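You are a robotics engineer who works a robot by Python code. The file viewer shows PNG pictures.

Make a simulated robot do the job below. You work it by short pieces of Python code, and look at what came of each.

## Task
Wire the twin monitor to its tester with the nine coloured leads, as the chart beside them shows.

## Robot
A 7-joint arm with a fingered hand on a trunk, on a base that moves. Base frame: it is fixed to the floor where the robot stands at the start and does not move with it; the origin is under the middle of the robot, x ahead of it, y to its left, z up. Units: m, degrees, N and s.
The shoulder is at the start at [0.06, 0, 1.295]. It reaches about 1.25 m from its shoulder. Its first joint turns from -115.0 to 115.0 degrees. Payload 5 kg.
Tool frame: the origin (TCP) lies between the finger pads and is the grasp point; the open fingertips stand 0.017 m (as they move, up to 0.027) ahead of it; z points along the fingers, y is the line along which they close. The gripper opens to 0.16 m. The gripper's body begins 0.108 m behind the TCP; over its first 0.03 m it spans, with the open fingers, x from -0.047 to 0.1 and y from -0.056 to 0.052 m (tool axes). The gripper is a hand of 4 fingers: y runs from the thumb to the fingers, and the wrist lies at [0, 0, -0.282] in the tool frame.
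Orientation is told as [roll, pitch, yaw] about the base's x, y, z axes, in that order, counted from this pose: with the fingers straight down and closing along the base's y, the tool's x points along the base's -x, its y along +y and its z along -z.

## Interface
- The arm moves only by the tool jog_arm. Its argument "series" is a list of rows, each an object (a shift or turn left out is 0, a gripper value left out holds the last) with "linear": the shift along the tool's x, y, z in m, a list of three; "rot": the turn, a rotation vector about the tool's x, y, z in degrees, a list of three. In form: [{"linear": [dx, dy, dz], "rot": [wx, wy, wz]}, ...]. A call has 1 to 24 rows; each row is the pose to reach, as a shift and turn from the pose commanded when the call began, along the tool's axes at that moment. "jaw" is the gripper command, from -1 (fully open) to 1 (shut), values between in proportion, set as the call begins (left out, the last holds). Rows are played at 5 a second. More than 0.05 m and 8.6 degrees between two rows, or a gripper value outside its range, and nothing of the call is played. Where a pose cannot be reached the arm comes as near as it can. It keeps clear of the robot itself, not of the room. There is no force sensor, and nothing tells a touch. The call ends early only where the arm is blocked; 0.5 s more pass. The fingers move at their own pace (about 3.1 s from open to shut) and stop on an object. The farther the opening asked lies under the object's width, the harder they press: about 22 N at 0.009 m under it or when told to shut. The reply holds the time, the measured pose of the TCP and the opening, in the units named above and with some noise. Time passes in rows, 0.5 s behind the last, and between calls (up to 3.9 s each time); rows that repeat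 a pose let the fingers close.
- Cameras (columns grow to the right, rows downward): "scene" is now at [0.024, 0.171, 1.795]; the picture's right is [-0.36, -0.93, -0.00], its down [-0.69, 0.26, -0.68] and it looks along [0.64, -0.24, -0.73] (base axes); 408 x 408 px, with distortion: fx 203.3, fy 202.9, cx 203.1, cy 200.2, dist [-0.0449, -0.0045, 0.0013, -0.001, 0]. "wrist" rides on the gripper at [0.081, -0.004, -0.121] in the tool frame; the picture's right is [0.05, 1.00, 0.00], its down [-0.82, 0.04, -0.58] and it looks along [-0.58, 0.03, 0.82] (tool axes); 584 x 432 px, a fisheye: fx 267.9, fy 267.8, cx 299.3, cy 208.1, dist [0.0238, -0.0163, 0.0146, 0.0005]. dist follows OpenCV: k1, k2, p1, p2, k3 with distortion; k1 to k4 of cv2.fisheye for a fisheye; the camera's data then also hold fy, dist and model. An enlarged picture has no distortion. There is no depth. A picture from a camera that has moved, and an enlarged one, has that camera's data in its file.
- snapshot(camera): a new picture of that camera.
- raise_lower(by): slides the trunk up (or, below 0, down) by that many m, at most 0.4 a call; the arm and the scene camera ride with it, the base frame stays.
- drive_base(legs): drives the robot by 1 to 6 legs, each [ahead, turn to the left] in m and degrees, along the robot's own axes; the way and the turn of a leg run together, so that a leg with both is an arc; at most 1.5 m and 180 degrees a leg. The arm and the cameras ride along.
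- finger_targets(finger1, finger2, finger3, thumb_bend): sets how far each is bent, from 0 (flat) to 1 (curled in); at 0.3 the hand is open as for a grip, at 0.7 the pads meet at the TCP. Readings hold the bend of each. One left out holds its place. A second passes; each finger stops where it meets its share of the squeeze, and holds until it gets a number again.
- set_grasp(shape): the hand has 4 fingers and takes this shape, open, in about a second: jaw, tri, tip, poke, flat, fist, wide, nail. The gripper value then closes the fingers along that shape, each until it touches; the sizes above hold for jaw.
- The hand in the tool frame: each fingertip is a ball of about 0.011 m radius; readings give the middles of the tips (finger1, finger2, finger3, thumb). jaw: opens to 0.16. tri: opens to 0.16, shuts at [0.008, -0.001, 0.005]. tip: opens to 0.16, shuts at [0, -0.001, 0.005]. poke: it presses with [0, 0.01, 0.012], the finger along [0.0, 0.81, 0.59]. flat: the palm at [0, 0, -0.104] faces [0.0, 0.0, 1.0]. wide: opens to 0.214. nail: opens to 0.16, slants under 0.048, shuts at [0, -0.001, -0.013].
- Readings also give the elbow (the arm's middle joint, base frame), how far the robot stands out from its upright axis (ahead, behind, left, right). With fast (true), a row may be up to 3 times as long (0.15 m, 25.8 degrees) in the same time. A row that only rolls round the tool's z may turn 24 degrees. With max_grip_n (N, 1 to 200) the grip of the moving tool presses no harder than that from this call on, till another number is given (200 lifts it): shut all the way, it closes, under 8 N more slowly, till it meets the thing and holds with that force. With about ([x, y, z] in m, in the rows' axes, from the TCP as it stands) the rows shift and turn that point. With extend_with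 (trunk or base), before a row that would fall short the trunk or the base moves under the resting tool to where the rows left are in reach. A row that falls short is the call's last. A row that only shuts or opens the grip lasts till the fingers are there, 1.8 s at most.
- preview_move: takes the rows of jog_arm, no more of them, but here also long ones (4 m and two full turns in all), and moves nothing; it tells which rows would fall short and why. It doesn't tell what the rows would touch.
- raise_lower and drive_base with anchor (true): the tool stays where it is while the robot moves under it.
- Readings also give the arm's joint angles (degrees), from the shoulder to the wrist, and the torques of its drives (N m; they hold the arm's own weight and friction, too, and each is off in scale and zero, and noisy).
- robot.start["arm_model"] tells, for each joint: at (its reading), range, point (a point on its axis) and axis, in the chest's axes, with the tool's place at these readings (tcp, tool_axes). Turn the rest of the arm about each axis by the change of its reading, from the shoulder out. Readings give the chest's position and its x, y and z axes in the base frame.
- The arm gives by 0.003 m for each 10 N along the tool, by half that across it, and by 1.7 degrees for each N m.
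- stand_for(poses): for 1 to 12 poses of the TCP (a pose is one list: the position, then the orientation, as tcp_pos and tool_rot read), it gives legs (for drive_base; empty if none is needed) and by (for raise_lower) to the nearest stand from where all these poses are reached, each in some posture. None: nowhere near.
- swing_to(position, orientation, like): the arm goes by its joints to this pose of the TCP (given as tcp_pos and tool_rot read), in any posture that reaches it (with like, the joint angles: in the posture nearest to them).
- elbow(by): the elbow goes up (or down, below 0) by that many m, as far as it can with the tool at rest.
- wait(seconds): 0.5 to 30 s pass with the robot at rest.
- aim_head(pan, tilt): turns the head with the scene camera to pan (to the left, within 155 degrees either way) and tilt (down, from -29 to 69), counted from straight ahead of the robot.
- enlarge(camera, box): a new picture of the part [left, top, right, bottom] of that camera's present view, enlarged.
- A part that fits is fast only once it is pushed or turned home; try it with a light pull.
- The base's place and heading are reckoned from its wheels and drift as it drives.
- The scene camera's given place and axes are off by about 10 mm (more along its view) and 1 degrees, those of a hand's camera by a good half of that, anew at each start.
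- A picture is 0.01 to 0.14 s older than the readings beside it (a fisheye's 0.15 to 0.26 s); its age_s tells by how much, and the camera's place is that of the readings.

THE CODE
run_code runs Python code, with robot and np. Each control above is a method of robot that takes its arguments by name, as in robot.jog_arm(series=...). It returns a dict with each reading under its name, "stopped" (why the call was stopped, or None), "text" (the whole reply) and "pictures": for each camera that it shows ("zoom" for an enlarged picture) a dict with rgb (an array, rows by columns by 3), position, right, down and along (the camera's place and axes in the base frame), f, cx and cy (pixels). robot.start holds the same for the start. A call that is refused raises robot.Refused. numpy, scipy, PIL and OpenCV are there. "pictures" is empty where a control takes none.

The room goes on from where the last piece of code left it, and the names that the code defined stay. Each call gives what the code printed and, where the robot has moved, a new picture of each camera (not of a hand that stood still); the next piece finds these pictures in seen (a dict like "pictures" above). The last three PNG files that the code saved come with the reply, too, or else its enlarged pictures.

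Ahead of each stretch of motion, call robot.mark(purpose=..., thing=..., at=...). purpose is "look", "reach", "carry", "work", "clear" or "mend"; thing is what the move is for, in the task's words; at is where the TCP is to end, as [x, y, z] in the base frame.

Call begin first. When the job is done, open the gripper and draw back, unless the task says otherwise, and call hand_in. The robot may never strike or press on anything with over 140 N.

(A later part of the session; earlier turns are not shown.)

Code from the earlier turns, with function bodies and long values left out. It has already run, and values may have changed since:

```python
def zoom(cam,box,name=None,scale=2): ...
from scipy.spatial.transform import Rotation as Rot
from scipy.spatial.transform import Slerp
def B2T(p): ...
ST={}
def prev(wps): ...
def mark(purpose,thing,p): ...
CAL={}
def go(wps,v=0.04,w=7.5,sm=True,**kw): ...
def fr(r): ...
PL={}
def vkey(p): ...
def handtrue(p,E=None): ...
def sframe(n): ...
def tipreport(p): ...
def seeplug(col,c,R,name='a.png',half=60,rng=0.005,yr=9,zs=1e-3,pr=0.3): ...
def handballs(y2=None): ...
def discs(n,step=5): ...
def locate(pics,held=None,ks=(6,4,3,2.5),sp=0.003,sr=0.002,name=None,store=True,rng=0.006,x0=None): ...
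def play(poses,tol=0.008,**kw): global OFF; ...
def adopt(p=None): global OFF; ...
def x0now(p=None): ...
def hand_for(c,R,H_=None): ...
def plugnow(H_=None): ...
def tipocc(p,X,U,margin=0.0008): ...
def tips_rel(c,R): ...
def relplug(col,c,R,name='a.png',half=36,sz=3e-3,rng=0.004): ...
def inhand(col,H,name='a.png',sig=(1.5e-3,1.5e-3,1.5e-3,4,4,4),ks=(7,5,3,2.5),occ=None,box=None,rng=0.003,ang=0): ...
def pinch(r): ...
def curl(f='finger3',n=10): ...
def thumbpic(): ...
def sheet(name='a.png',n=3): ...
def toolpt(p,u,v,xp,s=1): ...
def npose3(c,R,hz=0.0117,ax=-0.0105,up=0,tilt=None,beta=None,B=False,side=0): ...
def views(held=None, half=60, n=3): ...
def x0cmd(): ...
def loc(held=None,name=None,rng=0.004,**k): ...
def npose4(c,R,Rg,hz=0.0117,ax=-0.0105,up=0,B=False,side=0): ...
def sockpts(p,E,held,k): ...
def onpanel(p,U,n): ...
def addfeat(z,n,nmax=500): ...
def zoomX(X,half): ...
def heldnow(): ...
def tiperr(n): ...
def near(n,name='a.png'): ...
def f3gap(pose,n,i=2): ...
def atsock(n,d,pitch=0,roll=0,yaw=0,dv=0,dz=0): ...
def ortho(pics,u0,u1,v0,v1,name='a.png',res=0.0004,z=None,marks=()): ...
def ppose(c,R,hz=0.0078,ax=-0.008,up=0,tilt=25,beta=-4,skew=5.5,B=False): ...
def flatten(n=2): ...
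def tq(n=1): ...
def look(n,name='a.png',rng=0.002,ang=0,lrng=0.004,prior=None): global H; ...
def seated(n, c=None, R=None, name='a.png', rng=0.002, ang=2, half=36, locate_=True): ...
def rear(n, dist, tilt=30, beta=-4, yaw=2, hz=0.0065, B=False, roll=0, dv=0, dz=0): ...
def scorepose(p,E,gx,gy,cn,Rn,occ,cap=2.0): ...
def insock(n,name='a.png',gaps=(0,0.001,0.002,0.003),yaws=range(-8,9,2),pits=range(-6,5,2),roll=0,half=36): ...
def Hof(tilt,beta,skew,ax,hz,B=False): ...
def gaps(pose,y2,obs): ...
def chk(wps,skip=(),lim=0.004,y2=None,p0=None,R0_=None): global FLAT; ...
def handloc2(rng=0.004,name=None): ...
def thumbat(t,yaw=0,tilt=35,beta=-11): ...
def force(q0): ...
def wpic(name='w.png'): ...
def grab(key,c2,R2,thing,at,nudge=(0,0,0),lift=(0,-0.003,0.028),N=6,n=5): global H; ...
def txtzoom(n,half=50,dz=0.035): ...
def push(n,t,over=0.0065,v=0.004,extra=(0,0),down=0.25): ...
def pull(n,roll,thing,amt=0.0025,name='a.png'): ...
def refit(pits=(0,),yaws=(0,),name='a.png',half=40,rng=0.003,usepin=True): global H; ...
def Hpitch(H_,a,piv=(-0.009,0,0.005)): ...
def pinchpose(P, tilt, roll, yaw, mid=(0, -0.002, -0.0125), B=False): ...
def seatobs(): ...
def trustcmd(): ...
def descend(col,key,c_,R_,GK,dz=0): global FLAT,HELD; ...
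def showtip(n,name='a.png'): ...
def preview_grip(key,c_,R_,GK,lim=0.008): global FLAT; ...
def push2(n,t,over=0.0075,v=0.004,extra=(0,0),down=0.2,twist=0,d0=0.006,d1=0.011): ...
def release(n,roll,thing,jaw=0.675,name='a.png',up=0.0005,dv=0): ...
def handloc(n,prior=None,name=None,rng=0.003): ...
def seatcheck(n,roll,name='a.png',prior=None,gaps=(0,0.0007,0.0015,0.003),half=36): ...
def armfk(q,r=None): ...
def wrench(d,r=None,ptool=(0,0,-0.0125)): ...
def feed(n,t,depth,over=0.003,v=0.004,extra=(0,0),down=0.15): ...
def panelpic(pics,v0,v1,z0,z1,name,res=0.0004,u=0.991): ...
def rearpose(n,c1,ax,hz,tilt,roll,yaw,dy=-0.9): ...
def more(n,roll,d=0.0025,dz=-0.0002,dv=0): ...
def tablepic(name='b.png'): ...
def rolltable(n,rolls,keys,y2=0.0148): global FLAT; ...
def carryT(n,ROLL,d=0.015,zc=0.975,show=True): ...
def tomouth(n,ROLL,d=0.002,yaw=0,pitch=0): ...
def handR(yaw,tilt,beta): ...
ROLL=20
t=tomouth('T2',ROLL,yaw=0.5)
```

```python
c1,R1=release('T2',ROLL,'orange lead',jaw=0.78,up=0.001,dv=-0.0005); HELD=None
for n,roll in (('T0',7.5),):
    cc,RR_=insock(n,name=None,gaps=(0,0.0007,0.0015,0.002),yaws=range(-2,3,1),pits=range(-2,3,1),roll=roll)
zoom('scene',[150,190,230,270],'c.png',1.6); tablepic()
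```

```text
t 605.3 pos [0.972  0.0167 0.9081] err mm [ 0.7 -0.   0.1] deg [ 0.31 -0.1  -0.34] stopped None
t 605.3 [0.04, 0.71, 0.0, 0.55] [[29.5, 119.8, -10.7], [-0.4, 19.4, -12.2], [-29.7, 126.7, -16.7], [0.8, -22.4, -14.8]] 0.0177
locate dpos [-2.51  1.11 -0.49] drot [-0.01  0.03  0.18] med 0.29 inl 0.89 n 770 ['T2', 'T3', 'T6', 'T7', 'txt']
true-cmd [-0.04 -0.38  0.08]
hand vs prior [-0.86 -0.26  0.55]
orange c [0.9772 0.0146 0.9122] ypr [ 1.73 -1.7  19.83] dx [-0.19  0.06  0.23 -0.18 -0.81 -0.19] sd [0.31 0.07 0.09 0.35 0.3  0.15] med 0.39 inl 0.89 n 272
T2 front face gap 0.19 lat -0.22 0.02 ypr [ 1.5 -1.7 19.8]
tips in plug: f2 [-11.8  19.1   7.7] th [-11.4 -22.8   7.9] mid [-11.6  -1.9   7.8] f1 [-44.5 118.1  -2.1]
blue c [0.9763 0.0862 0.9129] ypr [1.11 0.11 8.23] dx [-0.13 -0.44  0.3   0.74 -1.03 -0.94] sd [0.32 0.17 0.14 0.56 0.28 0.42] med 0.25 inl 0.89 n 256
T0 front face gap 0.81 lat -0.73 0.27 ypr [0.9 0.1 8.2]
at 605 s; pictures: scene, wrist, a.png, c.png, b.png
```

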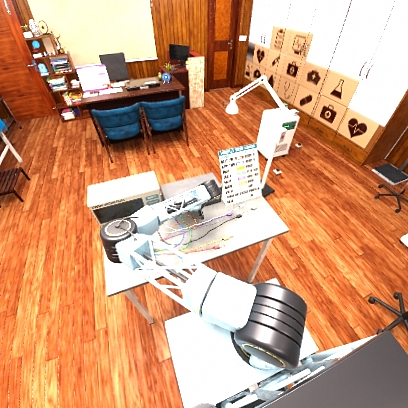

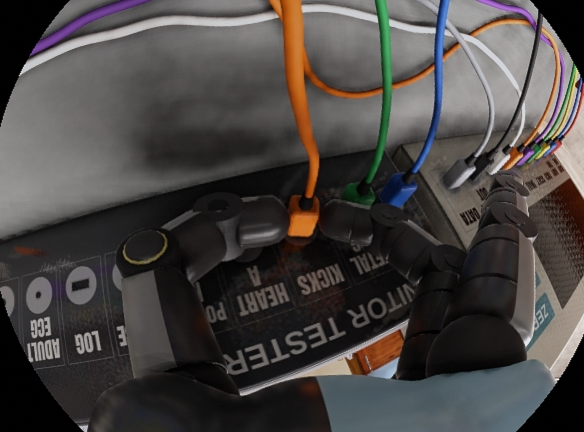

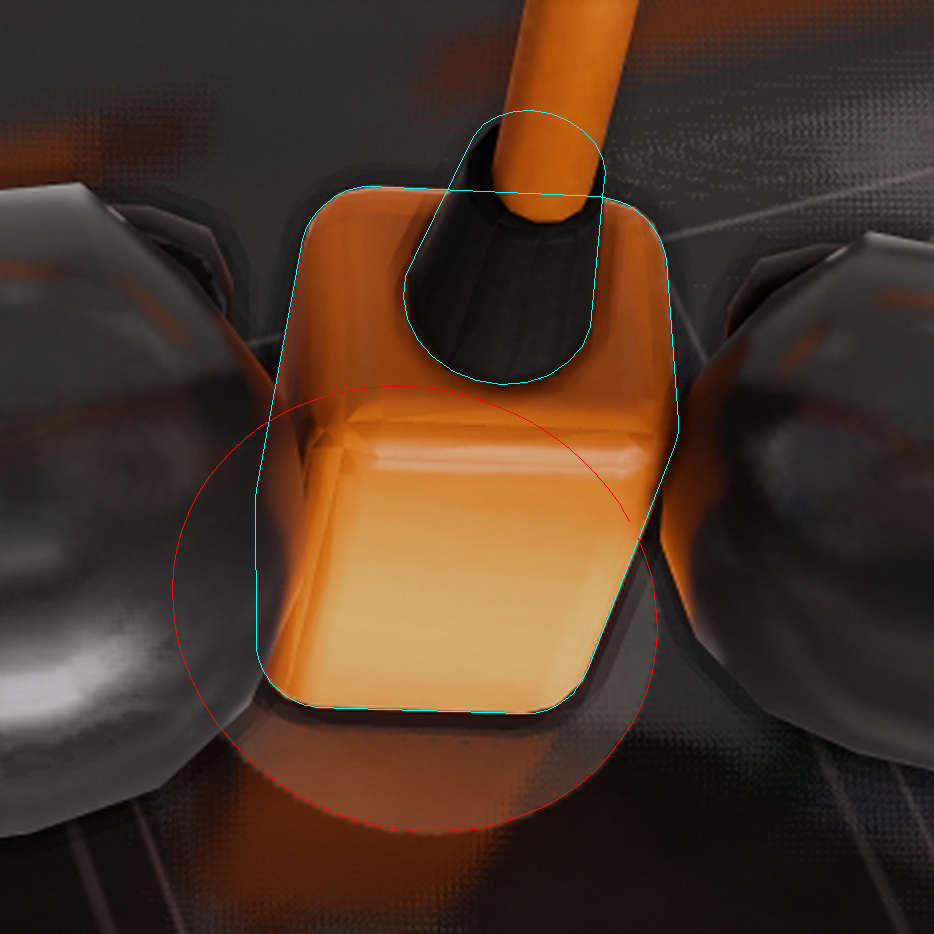

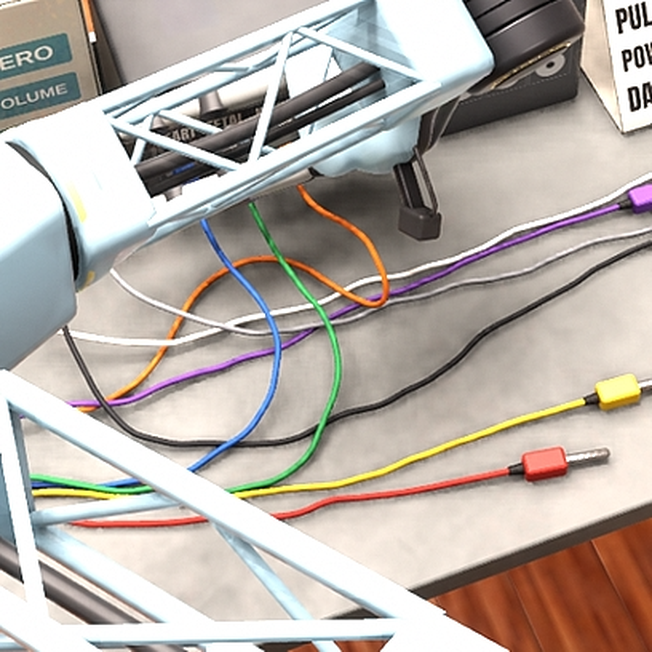

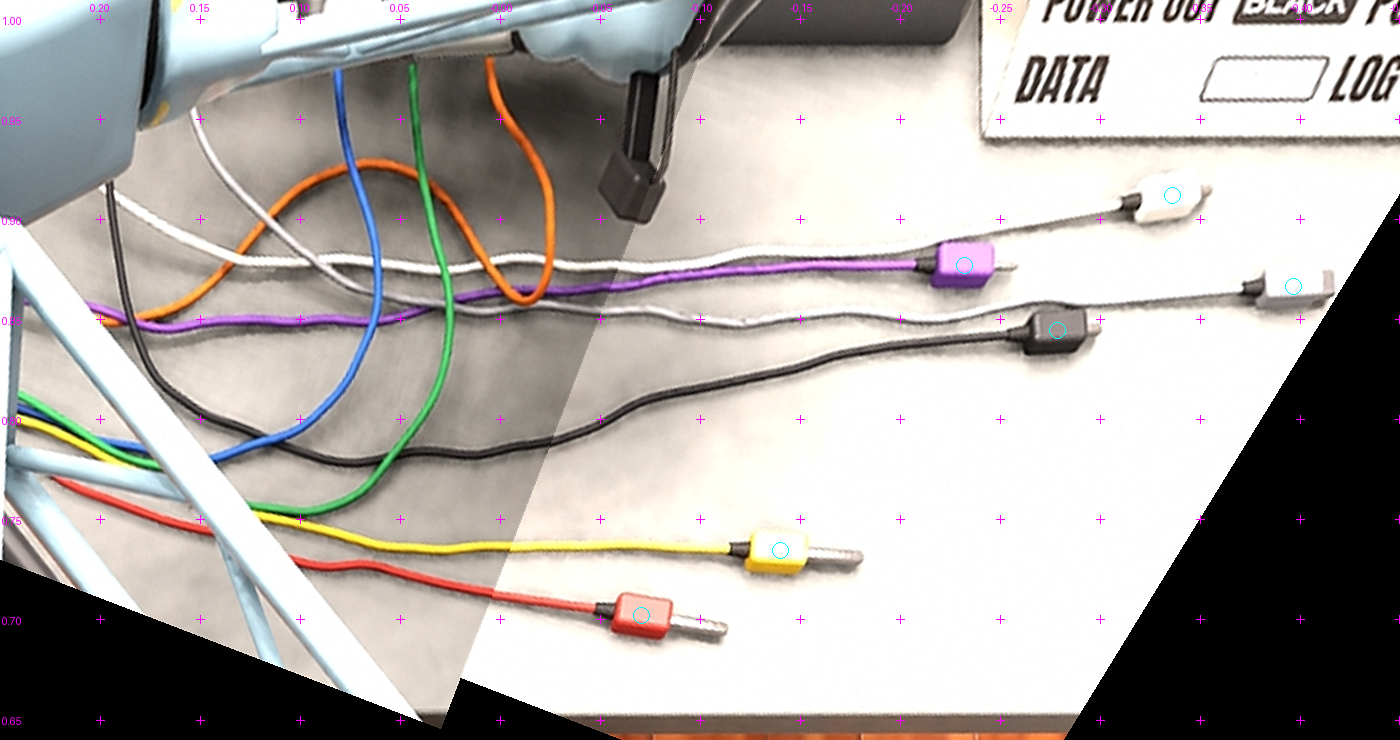

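```python
adopt()
c,R=PL['redR']; GK=dict(hz=0.0078,ax=-0.011,tilt=25,beta=-5.3,skew=0); preview_grip('redR',c,R,GK,lim=0.012)
hv=ppose(c,R,up=0.03,**GK); p0=ST['cp']; Rc=ST['cR']; sl=Slerp([0,1],Rot.from_matrix([Rc,hv[1]]))
W=[(p0+[-0.007,-0.005,0.018],Rc,0.01),(p0+[-0.035,-0.015,0.055],sl(0.03).as_matrix()),(np.array([0.79,-0.04,0.97]),sl(0.5).as_matrix()),(hv[0]+[0.008,0.004,0.03],sl(0.95).as_matrix()),hv,hv,hv]
print(prev(W)[:22]); chk(W,y2=0.0215,lim=0.012)
mark('clear','orange lead',W[1][0]); go(W[:1],sm=False,jaw=0.72)
mark('reach','red lead, tester end',ppose(c,R,**GK)[0]); go(W[1:],v=0.035); fr(ST['r']); print(ST['r']['joint angles'],B2T(np.array(ST['r']['elbow'])))
trustcmd(); c,R=seeplug('red',c,R,zs=3e-3,half=70)
```

```text
{'hz': 0.0078, 'ax': -0.011, 'tilt': 25, 'beta': -5.3, 'skew': 0} ['table-th.0 1.2']
    table {'th': 1.2, 'f1': 3.2, 'f2': 4.3, 'f3': 29.5, 'cam': 59.1}
every row is in reach

near: {'monitor-f3.0': (8.4, 0), 'tester-f3.0': (6.1, 0), 'T1-f2.0': (11.5, 0), 'T2-th.0': (6.7, 0)} of 60
t 606.2 pos [0.9632 0.0108 0.9252] err mm [-1.  -0.6 -0.8] deg [ 0.05  0.05 -0.12] stopped None
t 610.3 pos [ 0.7036 -0.0621  0.8926] err mm [-2.   3.1 -1.8] deg [-0.09  0.42 -0.12] stopped None
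t 610.3 [0.02, 0.7, 0.01, 0.55] [[29.6, 125.5, -14.7], [-0.6, 22.1, -10.7], [-30.3, 125.1, -15.5], [0.5, -23.8, -13.1]] 0.0223
[-66.1, 88.7, -67.7, 132.3, -86.5, -49.0, 125.2] [0.5071 0.4501 1.2943]
red c [ 0.7036 -0.0735  0.8674] ypr [-99.2   -0.07   0.03] dx [ 0.09  0.05 -0.41  0.03 -0.07  0.8 ] sd [0.48 0.08 0.35 0.28 0.28 0.23] med 0.20 inl 0.92 n 191
at 610 s; pictures: scene, wrist, a.png
```

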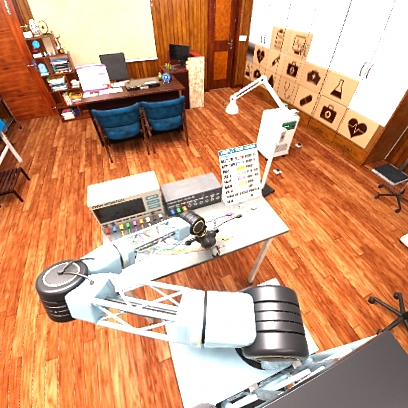

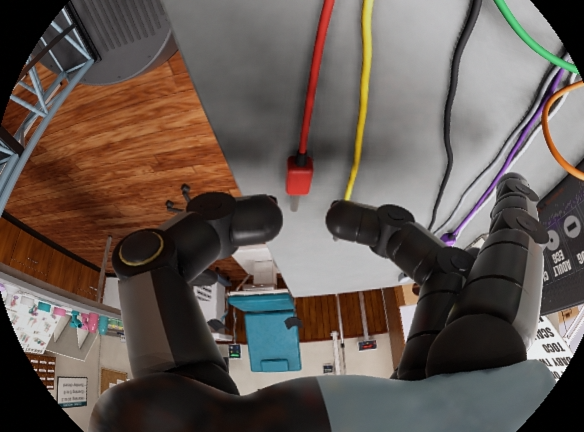

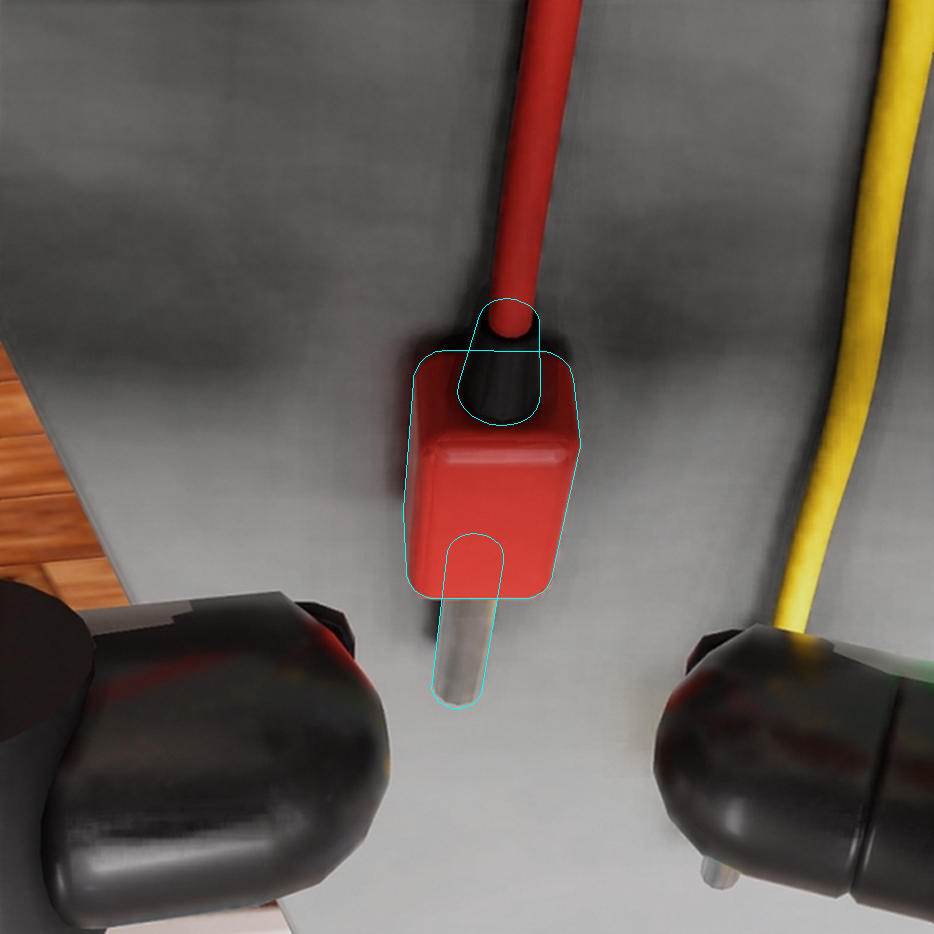

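```python
c2,R2,m=descend('red','redR',c,R,GK)
```

```text
t 611.4 pos [ 0.7101 -0.0686  0.865 ] err mm [ 3.4 -0.4  1. ] deg [ 0.2  -0.24  0.  ] stopped None
red c [ 0.7063 -0.0728  0.8673] ypr [-99.23   0.08  -0.06] dx [-0.68 -0.28  0.12 -0.09  0.15 -0.03] sd [0.31 0.05 0.17 0.32 0.29 0.14] med 0.32 inl 0.84 n 268
tips in plug: f2 [-11.2  24.4   8.3] th [-11.4 -21.5   5.9] mid [-11.3   1.4   7.1] f1 [-44.4 127.    8.4]
at 611 s; pictures: scene, wrist, a.png
```

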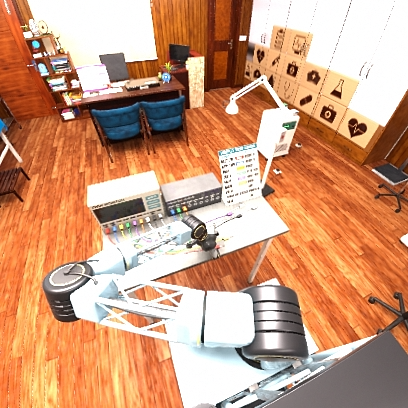

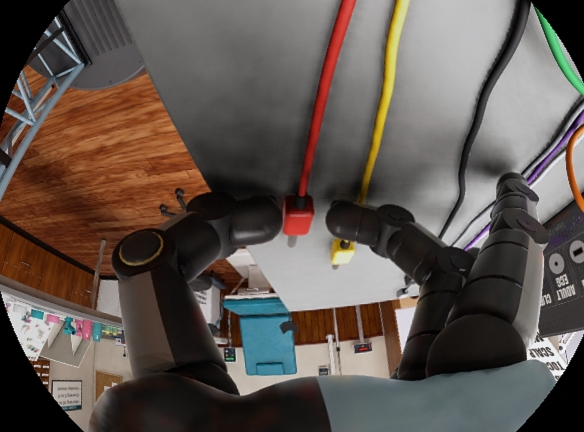

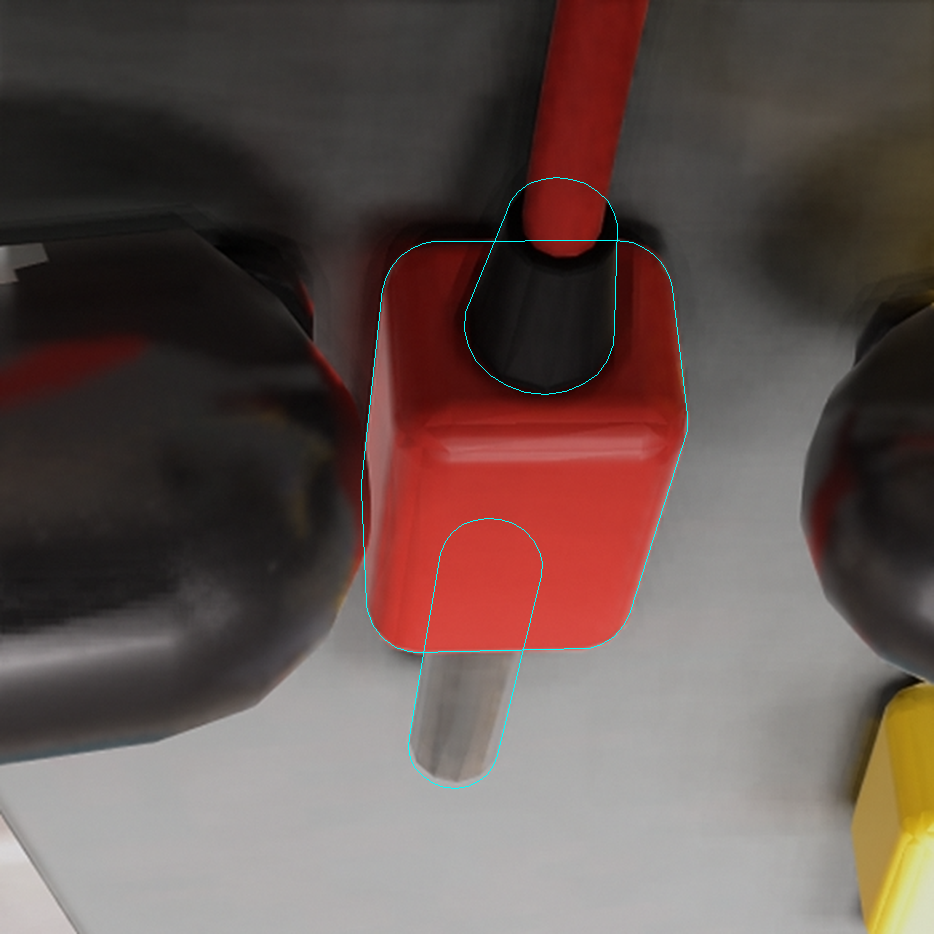

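```python
grab('redR',c2,R2,'red lead, tester end',sframe('T3')[0]-[0.03,0,0],nudge=(0.0,-0.002,0.0),lift=(0.002,0.003,0.028))
rolltable('T3',(14,18,22),('T2','T2tail','T1'))
```

```text
t 612.9 pos [ 0.7083 -0.0691  0.8647] err mm [ 3.6 -1.3  0.7] deg [ 0.24 -0.54  0.13] stopped None
t 612.9 [0.1, 0.73, 0.12, 0.57] [[29.9, 114.9, -6.9], [0.6, 15.1, -11.1], [-29.6, 112.5, -4.4], [-0.6, -21.0, -14.5]] 0.0123
t 614.0 pos [ 0.7083 -0.0653  0.892 ] err mm [ 1.6 -0.5 -0. ] deg [ 0.21 -0.11  0.1 ] stopped None
t 614.0 [0.24, 0.73, 0.26, 0.57] [[29.6, 97.4, 4.6], [0.6, 15.1, -11.1], [-29.8, 96.3, 4.0], [0.2, -20.5, -14.5]] 0.0122
red c [ 0.706  -0.0693  0.8946] ypr [-99.16  -0.1   -1.15] dx [-0.52 -0.07  0.33 -0.96 -0.16 -0.03] sd [0.49 0.08 0.28 0.43 0.41 0.13] med 0.44 inl 0.77 n 233
tips in plug [[-11.8, 15.8, 7.5], [-11.4, -19.9, 7.0]] H [-7.08 -1.88 -1.21] tilt 24.6 change mm [-0.43 -0.57  0.36] deg [-0.96 -0.16 -0.03]
14 T2 f2.0   5.6 | T2tail f2.0  11.0 | T1 f2.1  29.4 | table th.1  42.9 f3 [0.987  0.0903 0.977 ] gap -6.6 f1 [0.933 0.098 0.952]
18 T2 f2.0   7.2 | T2tail f2.0  12.9 | T1 f2.1  32.4 | table th.1  40.0 f3 [0.9871 0.0856 0.9846] gap -6.6 f1 [0.933 0.095 0.96 ]
22 T2 f2.0   8.6 | T2tail f2.0  14.6 | T1 f2.1  35.4 | table th.1  37.0 f3 [0.9871 0.0803 0.9918] gap -6.6 f1 [0.933 0.091 0.968]
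at 614 s; pictures: scene, wrist, a.png
```

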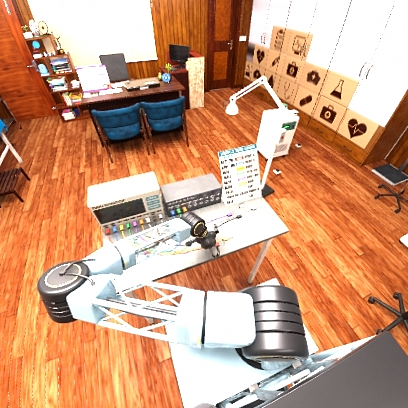

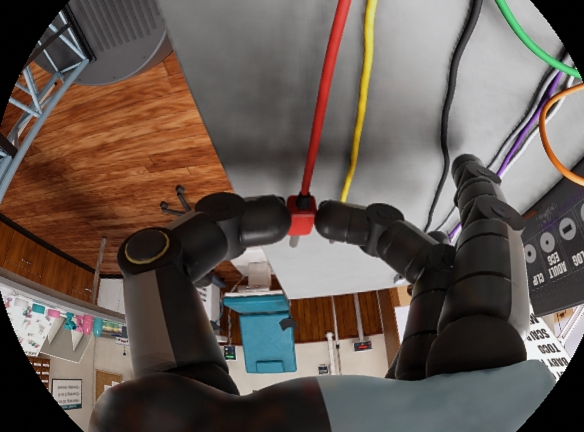

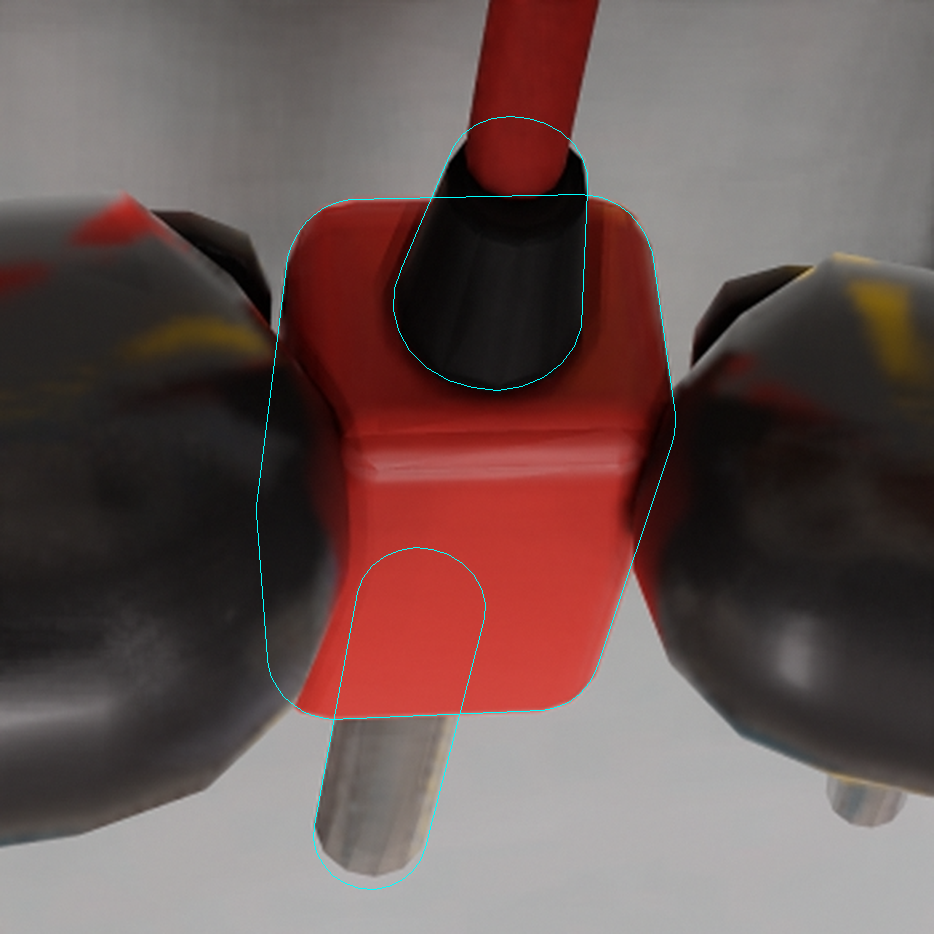

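```python
adopt(); ROLL=17; W=carryT('T3',ROLL,zc=0.975)
go(W,v=0.03,jaw=1,max_grip_n=200); fr(ST['r']); flatten(); print(ST['r']['joint angles'])
look('T3',name=None,rng=0,lrng=0.005); refit(pits=(-6,-3,0,3),yaws=(-2,0,2),half=45); t=tiperr('T3')
```

```text
[ 0.9264 -0.0179  0.9095]
every row is in reach

near: {} of 53
t 618.3 pos [ 0.925  -0.0185  0.9125] err mm [-1.5 -0.6  3. ] deg [-0.24 -0.19 -0.02] stopped None
t 618.3 [0.27, 0.73, 0.26, 0.58] [[30.4, 94.9, 3.5], [0.1, 14.3, -11.7], [-29.9, 95.0, 4.3], [0.4, -17.5, -13.8]] 0.0092
t 619.3 [0.03, 0.73, 0.02, 0.58] [[30.1, 123.6, -13.6], [0.1, 14.3, -11.7], [-30.5, 123.3, -14.3], [0.4, -17.5, -13.8]] 0.129
[-41.8, 95.8, -75.2, 115.8, -48.5, -96.1, 14.6]
locate dpos [-1.85  0.05 -0.69] drot [ 0.06 -0.02  0.  ] med 0.36 inl 0.94 n 433 ['T2', 'T3', 'T4', 'T5', 'txt']
true-cmd [-3.41 -0.56  2.51]
red c [ 0.9279 -0.0212  0.9154] ypr [ 0.74 -0.32 18.66] dx [-1.13  0.39  0.16  1.85  0.14  0.61] sd [0.64 0.11 0.36 0.39 0.48 0.16] med 0.36 inl 0.81 n 200
tips in plug [[-10.3, 14.9, 7.5], [-10.5, -16.9, 6.9]] H [-6.12 -1.43 -1.79] tilt 24.8 change mm [-1.13  0.39  0.16] deg [1.85 0.14 0.61]
finger gap 40.8
tip rel. hole mm [-19.56   0.21   3.06] ypr [ 0.56 -0.32 18.66]
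red c [ 0.9275 -0.0214  0.9155] ypr [ 0.9   0.03 18.64] dx [-0.38 -0.58  0.15  0.04 -2.62 -1.96] sd [0.81 0.1  0.4  0.54 0.58 0.2 ] med 0.29 inl 0.80 n 154
tilt 25.2
tips in plug: f2 [-9.9 15.   7.3] th [-10.2 -16.8   6.7] mid [-10.1  -0.9   7. ] f1 [-41.1 124.    4.2]
tip rel. hole mm [-19.91   0.18   2.92] ypr [ 0.71  0.03 18.64]
at 619 s; pictures: scene, wrist, a.png
```

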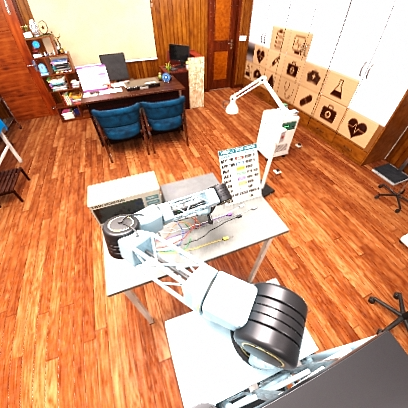

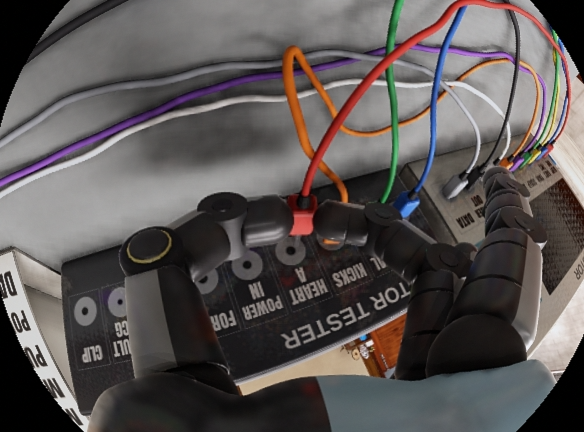

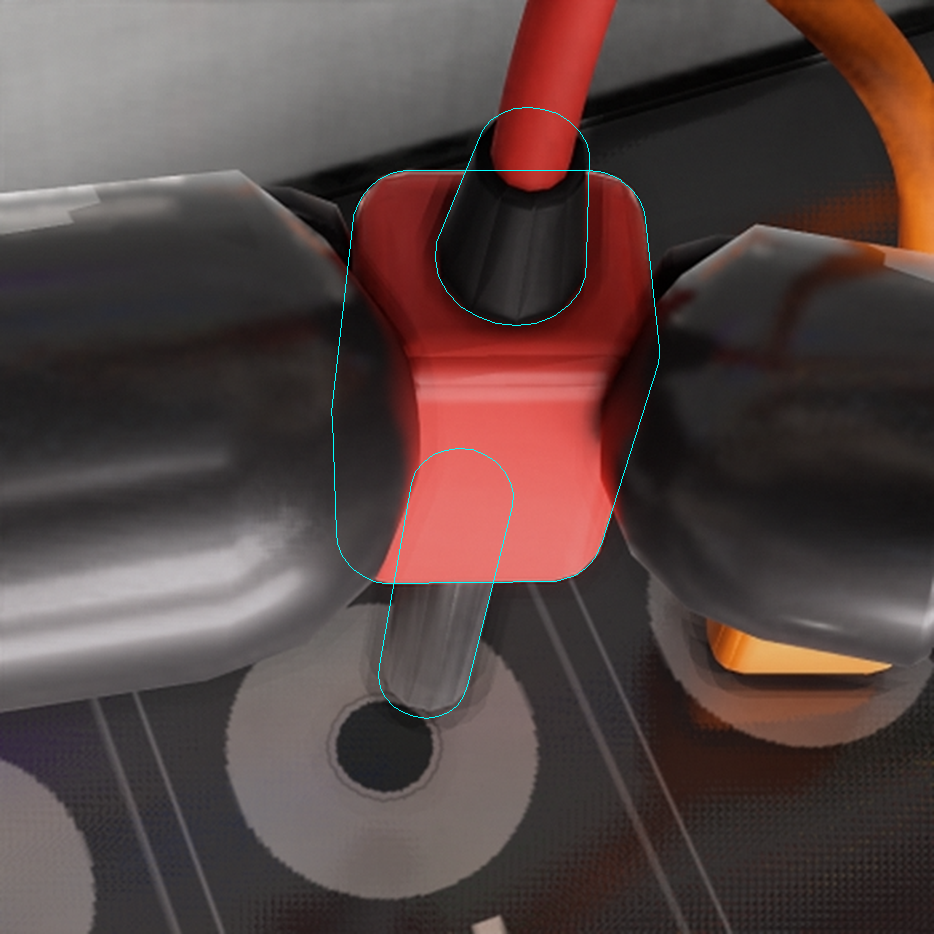

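```python
zs=views(heldnow(),half=45,n=4); x=locate([txtzoom('T1',55,0.04)]+zs,held=heldnow(),x0=CAL['dv'][vkey(ST['pic'])],rng=0); print('true-cmd',((handtrue(ST['pic'])[0]-ST['cp'])*1000).round(2))
addfeat(txtzoom('T3',50,0.04),'T3'); addfeat(txtzoom('T8',35,0.03),'T8',250)
t=tomouth('T3',ROLL+1)
```

```text
locate dpos [-1.75 -0.07 -0.72] drot [ 0.1  -0.01  0.02] med 0.23 inl 0.94 n 506 ['T0', 'T2', 'T3', 'T4', 'T5', 'txt']
true-cmd [-3.34 -0.6   2.49]
features 500
features 0
t 620.5 pos [ 0.9407 -0.0196  0.9083] err mm [-0.3 -1.6 -0.8] deg [ 0.01 -0.06  0.24] stopped None
t 620.5 [0.02, 0.73, 0.01, 0.58] [[30.1, 123.6, -13.6], [0.1, 14.3, -11.7], [-29.9, 123.8, -14.8], [0.4, -17.5, -13.8]] 0.1291
locate dpos [-1.07  0.94 -0.34] drot [ 0.02 -0.02  0.21] med 0.20 inl 0.97 n 871 ['T3', 'T4', 'T7', 'T8', 'txt']
true-cmd [ 0.25 -0.23 -0.42]
red c [ 0.946 -0.021  0.912] ypr [ 0.54 -0.3  18.25] dx [ 0.25  0.06 -0.15  0.22 -0.24 -0.02] sd [0.72 0.1  0.4  0.43 0.56 0.15] med 0.38 inl 0.74 n 196
tips in plug [[-10.2, 15.0, 7.4], [-10.4, -16.9, 7.0]] H [-6.03 -1.45 -1.85] tilt 25.0 change mm [ 0.25  0.06 -0.15] deg [ 0.22 -0.24 -0.02]
finger gap 23.0
tip rel. hole mm [-1.48  0.18 -0.3 ] ypr [ 0.35 -0.3  18.25]
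red c [ 0.946 -0.021  0.912] ypr [ 0.61 -0.18 18.06] dx [ 0.06 -0.02 -0.05 -0.2   0.14  0.03] sd [0.7  0.1  0.4  0.4  0.54 0.15] med 0.34 inl 0.75 n 196
tilt 25.1
tips in plug: f2 [-10.2  15.    7.5] th [-10.5 -16.9   6.9] mid [-10.4  -1.    7.2] f1 [-41.4 123.9   4.4]
tip rel. hole mm [-1.42  0.23 -0.45] ypr [ 0.42 -0.18 18.06]
at 620 s; pictures: scene, wrist, a.png
```

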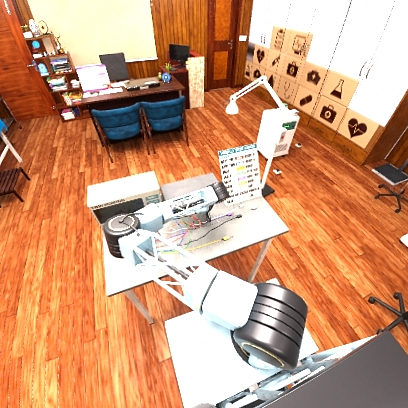

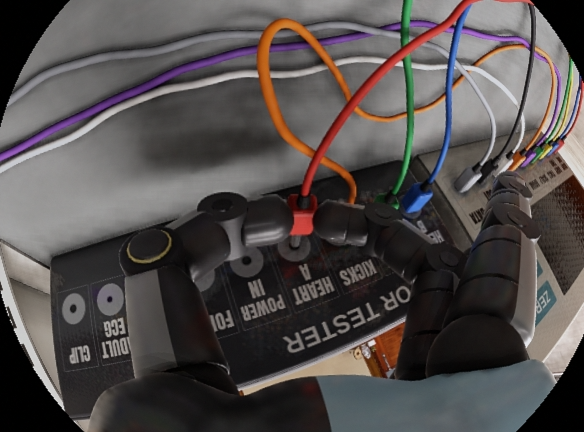

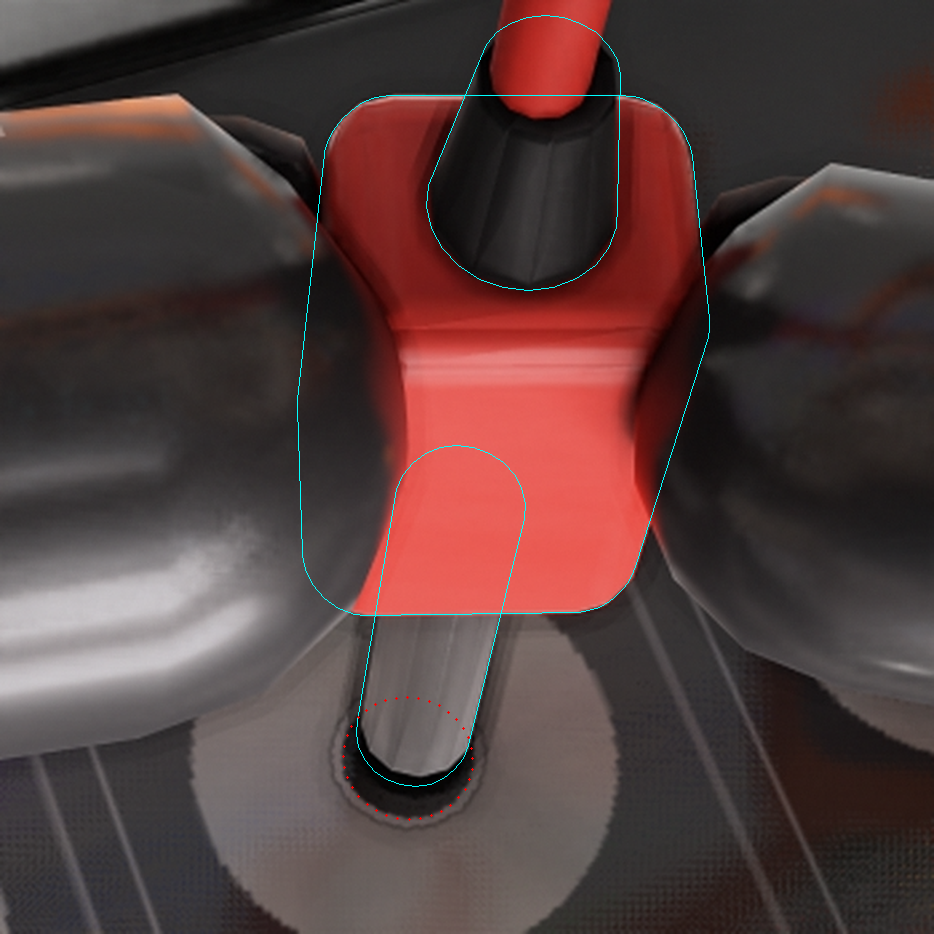

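```python
ROLL=18; mark('work','red lead, push into the tester',hand_for(*atsock('T3',-0.030,roll=ROLL))[0])
feed('T3',t,0.019,over=0.0015)
c1,R1=seatcheck('T3',ROLL,prior=ST['h0'],gaps=(0.008,0.009,0.010,0.011,0.012,0.014,0.017),name=None)
gap=(sframe('T3')[0][0]-c1[0]-0.014); assert 0.008<gap<0.014
g=rearpose('T3',c1,-17.0,2.8,33,22,3); gf=(g[0]+[gap,0,0],g[1]); print('f3 gap at home',f3gap(gf,'T3')); chk([gf],y2=0.0146,lim=0.01,p0=g[0],R0_=g[1]); chk([g],y2=0.0205,lim=0.01,p0=g[0],R0_=g[1]); print(prev([g,gf])[:22])
```

```text
t 622.1 pos [ 0.9615 -0.0195  0.9089] err mm [-1.4 -1.3 -0.4] deg [ 0.05 -0.    0.15] stopped None
F by hand (u,v,z) [ 6.1 -0.7  1.4] resid [ 0.59 -0.95  0.95 -0.04 -0.23  0.16 -0.01]
locate dpos [-2.78 -0.06 -0.03] drot [-0.05 -0.03  0.27] med 0.25 inl 0.95 n 701 ['T3', 'T4', 'T7', 'T8', 'txt']
true-cmd [-2.6  -0.93  0.23]
hand vs prior [-1.35 -0.69  0.43]
red c [ 0.9647 -0.0217  0.913 ] ypr [ 0.98 -0.03 18.52] dx [ 1.24 -0.25  0.56  0.54 -2.3  -0.51] sd [0.85 0.21 0.1  0.4  0.64 0.24] med 0.29 inl 0.98 n 114
T3 front face gap 12.73 lat -0.67 0.40 ypr [ 0.8 -0.  18.5]
tips in plug: f2 [-9.8 14.9  7.3] th [-10.2 -16.9   7. ] mid [-10.   -1.    7.1] f1 [-40.3 124.    3.2]
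f3 gap at home 1.3
near: {'T2-f2.0': (4.0, 2), 'T2tail-f2.0': (7.2, 0), 'tester-f3.0': (2.4, 2)} of 3
near: {'T2-f2.0': (8.9, 0), 'T2tail-f2.0': (4.3, 0)} of 1
every row is in reach
at 622 s; pictures: scene, wrist, 2068_zoom.png, 2069_zoom.png, 2070_zoom.png
```

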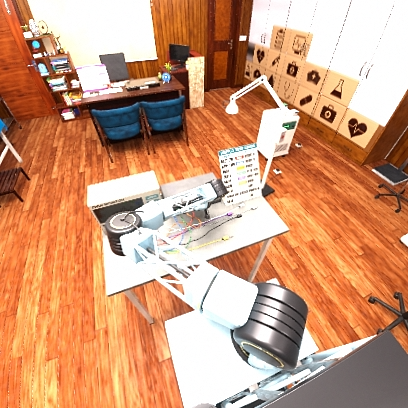

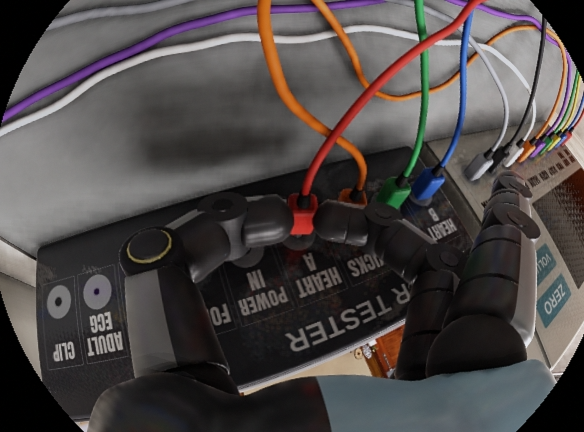

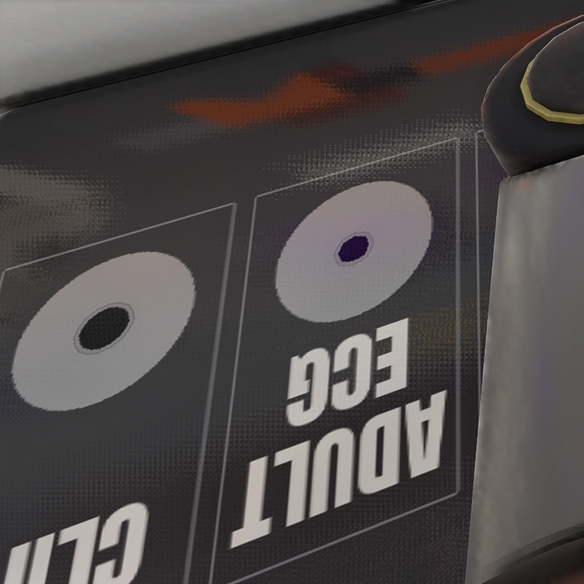

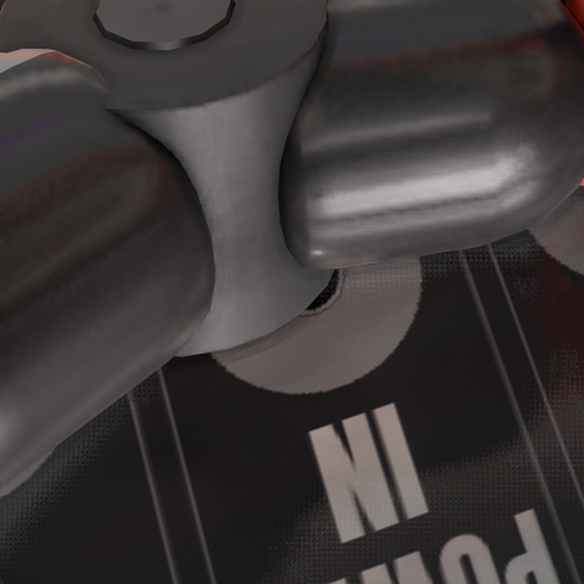

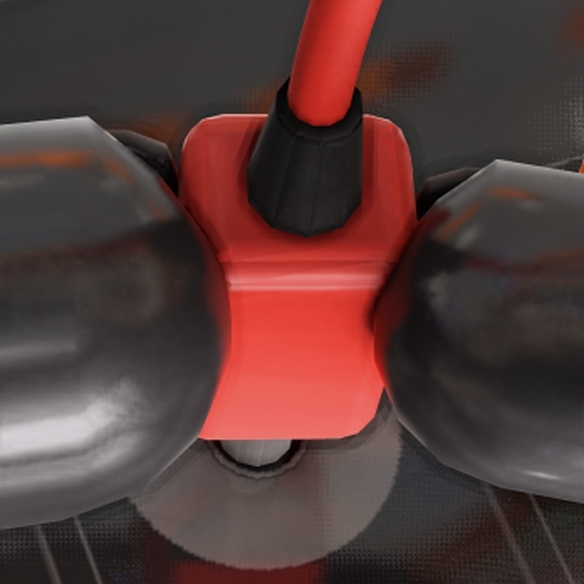

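```python
g=rearpose('T3',c1,-17.3,3.4,34,25,3); gf=(g[0]+[gap,0,0],g[1]); print('f3 gap at home',f3gap(gf,'T3')); chk([gf],y2=0.0146,lim=0.01,p0=g[0],R0_=g[1]); print(prev([g,gf])[:22])
mark('reach','red lead, rear of the plug',g[0])
hp0=handtrue(ST['pic'])[0]; pr=np.array([hp0[0],ST['cp'][1]-0.0005,ST['cp'][2]+0.0005])
go([(pr,ST['cR'])]*2+[(g[0],g[1],0.004),g,g],w=4,sm=False,jaw=0.76,tol=0.01); fr(ST['r']); print(ST['r']['joint angles'])
c1,R1=seatcheck('T3',ROLL,prior=g[0],gaps=(0.010,0.011,0.012,0.013,0.014))
```

```text
f3 gap at home 1.7
near: {'T2tail-f2.0': (9.1, 0), 'tester-f3.0': (2.8, 2), 'T2-f2.0': (5.6, 2)} of 3
every row is in reach

t 623.6 pos [ 0.9536 -0.0195  0.9055] err mm [-0.8 -2.7 -0.7] deg [ 0.05  0.   -0.04] stopped None
t 623.6 [0.01, 0.71, 0.01, 0.55] [[29.1, 124.7, -14.9], [0.0, 19.9, -11.4], [-29.2, 125.3, -14.5], [0.1, -23.5, -14.2]] 0.02
[-40.7, 94.7, -71.4, 115.1, -39.9, -93.3, 13.0]
locate dpos [-0.62  1.39  0.05] drot [-0.    0.01 -0.02] med 0.16 inl 0.97 n 703 ['T3', 'T4', 'T5', 'txt']
true-cmd [ 0.36 -1.42 -0.05]
hand vs prior [ 0.36 -1.42 -0.05]
red c [ 0.9661 -0.021   0.9121] ypr [ 0.3  -0.95 17.66] dx [-1.4  -0.02  0.11 -0.34  0.08  0.09] sd [0.37 0.06 0.07 0.28 0.23 0.15] med 0.32 inl 0.87 n 282
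T3 front face gap 11.40 lat -0.09 -0.25 ypr [ 0.1 -0.9 17.7]
tips in plug: f2 [-18.1  19.1   5.8] th [-18.2 -24.2   2.4] mid [-18.2  -2.5   4.1] f1 [-48.3 123.7   6.9]
at 624 s; pictures: scene, wrist, a.png
```

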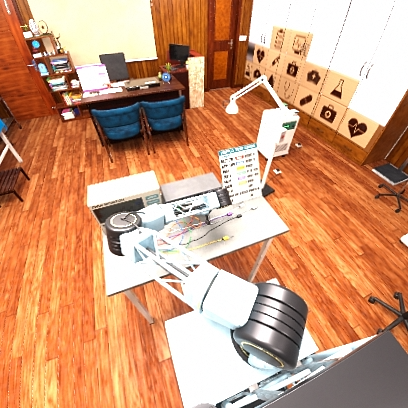

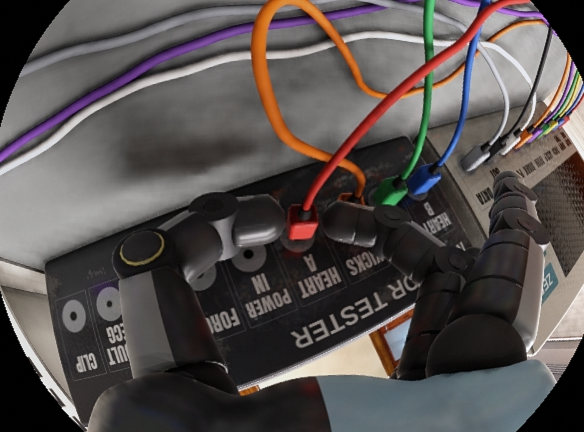

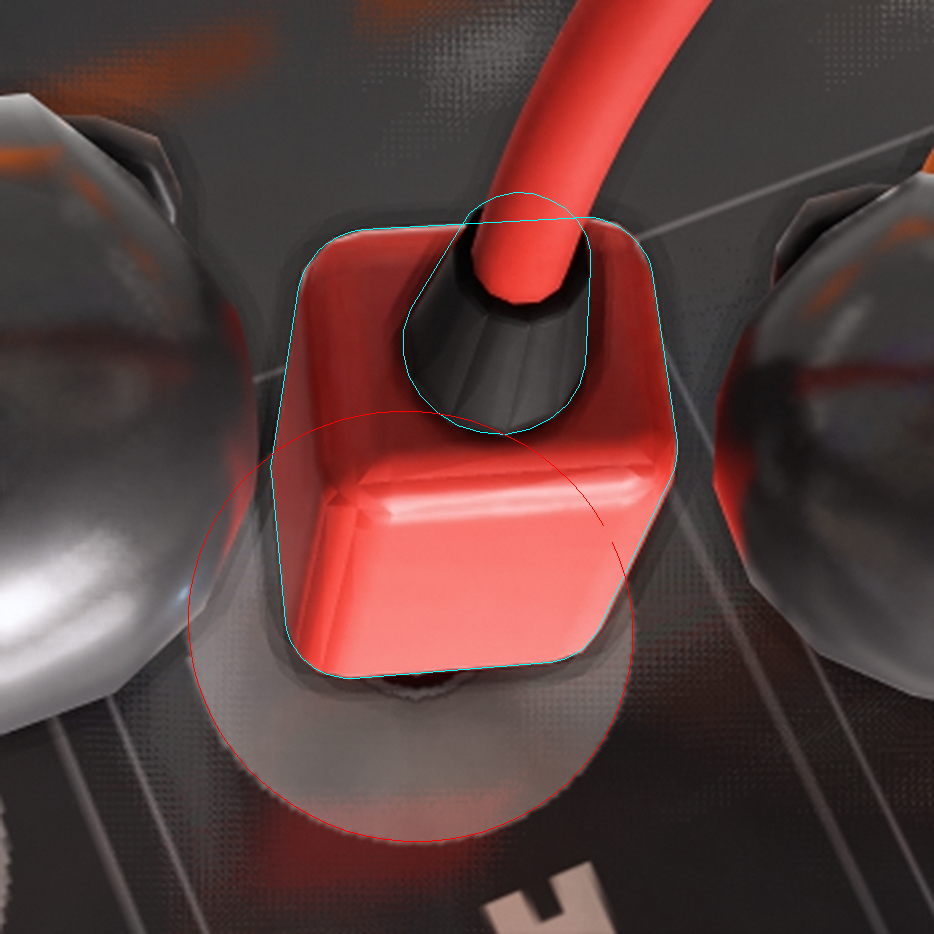

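```python
def stage2(n,roll,gap,thing,nudge,over=0.0095,R1=None):
    hp0=handtrue(ST['pic'])[0]; d=R1@np.array(nudge); p=ST['cp']+d
    go([(p,ST['cR'])]*3,sm=False,jaw=1,max_grip_n=200); fr(ST['r']); flatten(3); assert ST['r']['bend'][2]<0.045
    ST['q0']=tq(); mark('work',thing,hp0+[gap,0,0])
    p=ST['cp']+[gap+over,0,-0.0008]
    go([(p,ST['cR'],0.004),(p,ST['cR']),(p,ST['cR'])],sm=False,tol=0.018); fr(ST['r']); wrench(tq()-ST['q0'])
    c1,R1=seatcheck(n,roll,prior=hp0+d+[gap+0.001,0,0],gaps=(0,0.0007,0.0015,0.003,0.005)); print(f3gap(handtrue(ST['pic']),n)); return c1,R1
c1,R1=stage2('T3',20,0.0114,'red lead, press home in the tester',(0.001,0.001,-0.0005),over=0.010,R1=R1)
```

```text
t 624.7 pos [ 0.9548 -0.0172  0.9051] err mm [-0.6 -1.4 -0.9] deg [-0.07  0.04 -0.07] stopped None
t 624.7 [0.09, 0.73, 0.07, 0.58] [[29.5, 114.6, -5.4], [0.2, 14.4, -13.5], [-30.4, 117.9, -9.7], [0.0, -18.7, -13.5]] 0.0109
t 625.6 [0.05, 0.73, 0.0, 0.58] [[29.9, 121.0, -11.8], [0.2, 14.4, -13.5], [-29.5, 126.1, -16.0], [0.0, -18.7, -13.5]] 0.1279
t 627.5 pos [ 0.9684 -0.0169  0.9036] err mm [-8.3 -1.2 -1.6] deg [ 0.04 -0.01 -0.29] stopped None
t 627.5 [0.0, 0.73, 0.0, 0.58] [[30.3, 126.1, -17.2], [-0.4, 15.4, -12.8], [-29.5, 126.1, -16.0], [-0.4, -17.8, -14.7]] 0.1326
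F by hand (u,v,z) [21.3 -1.1  3.1] resid [-0.02 -0.31  0.28  0.14 -0.01  0.41  0.06]
locate dpos [-1.04  0.34  0.22] drot [-0.09  0.    0.07] med 0.20 inl 0.96 n 596 ['T3', 'T4', 'T7', 'txt']
true-cmd [-7.68 -0.82 -0.83]
hand vs prior [ 0.97  0.6  -1.58]
red c [ 0.977  -0.021   0.9128] ypr [ 0.29  0.17 21.75] dx [-0.42 -0.05  0.16  1.75  0.2   0.04] sd [0.95 0.18 0.12 0.37 0.45 0.51] med 0.22 inl 0.99 n 122
T3 front face gap 0.42 lat -0.13 0.18 ypr [ 0.1  0.2 21.7]
tips in plug: f2 [-15.2  15.5   2.3] th [-14.8 -17.8   2. ] mid [-15.   -1.1   2.1] f1 [-47.8 125.5  -4.7]
0.5
at 628 s; pictures: scene, wrist, a.png
```

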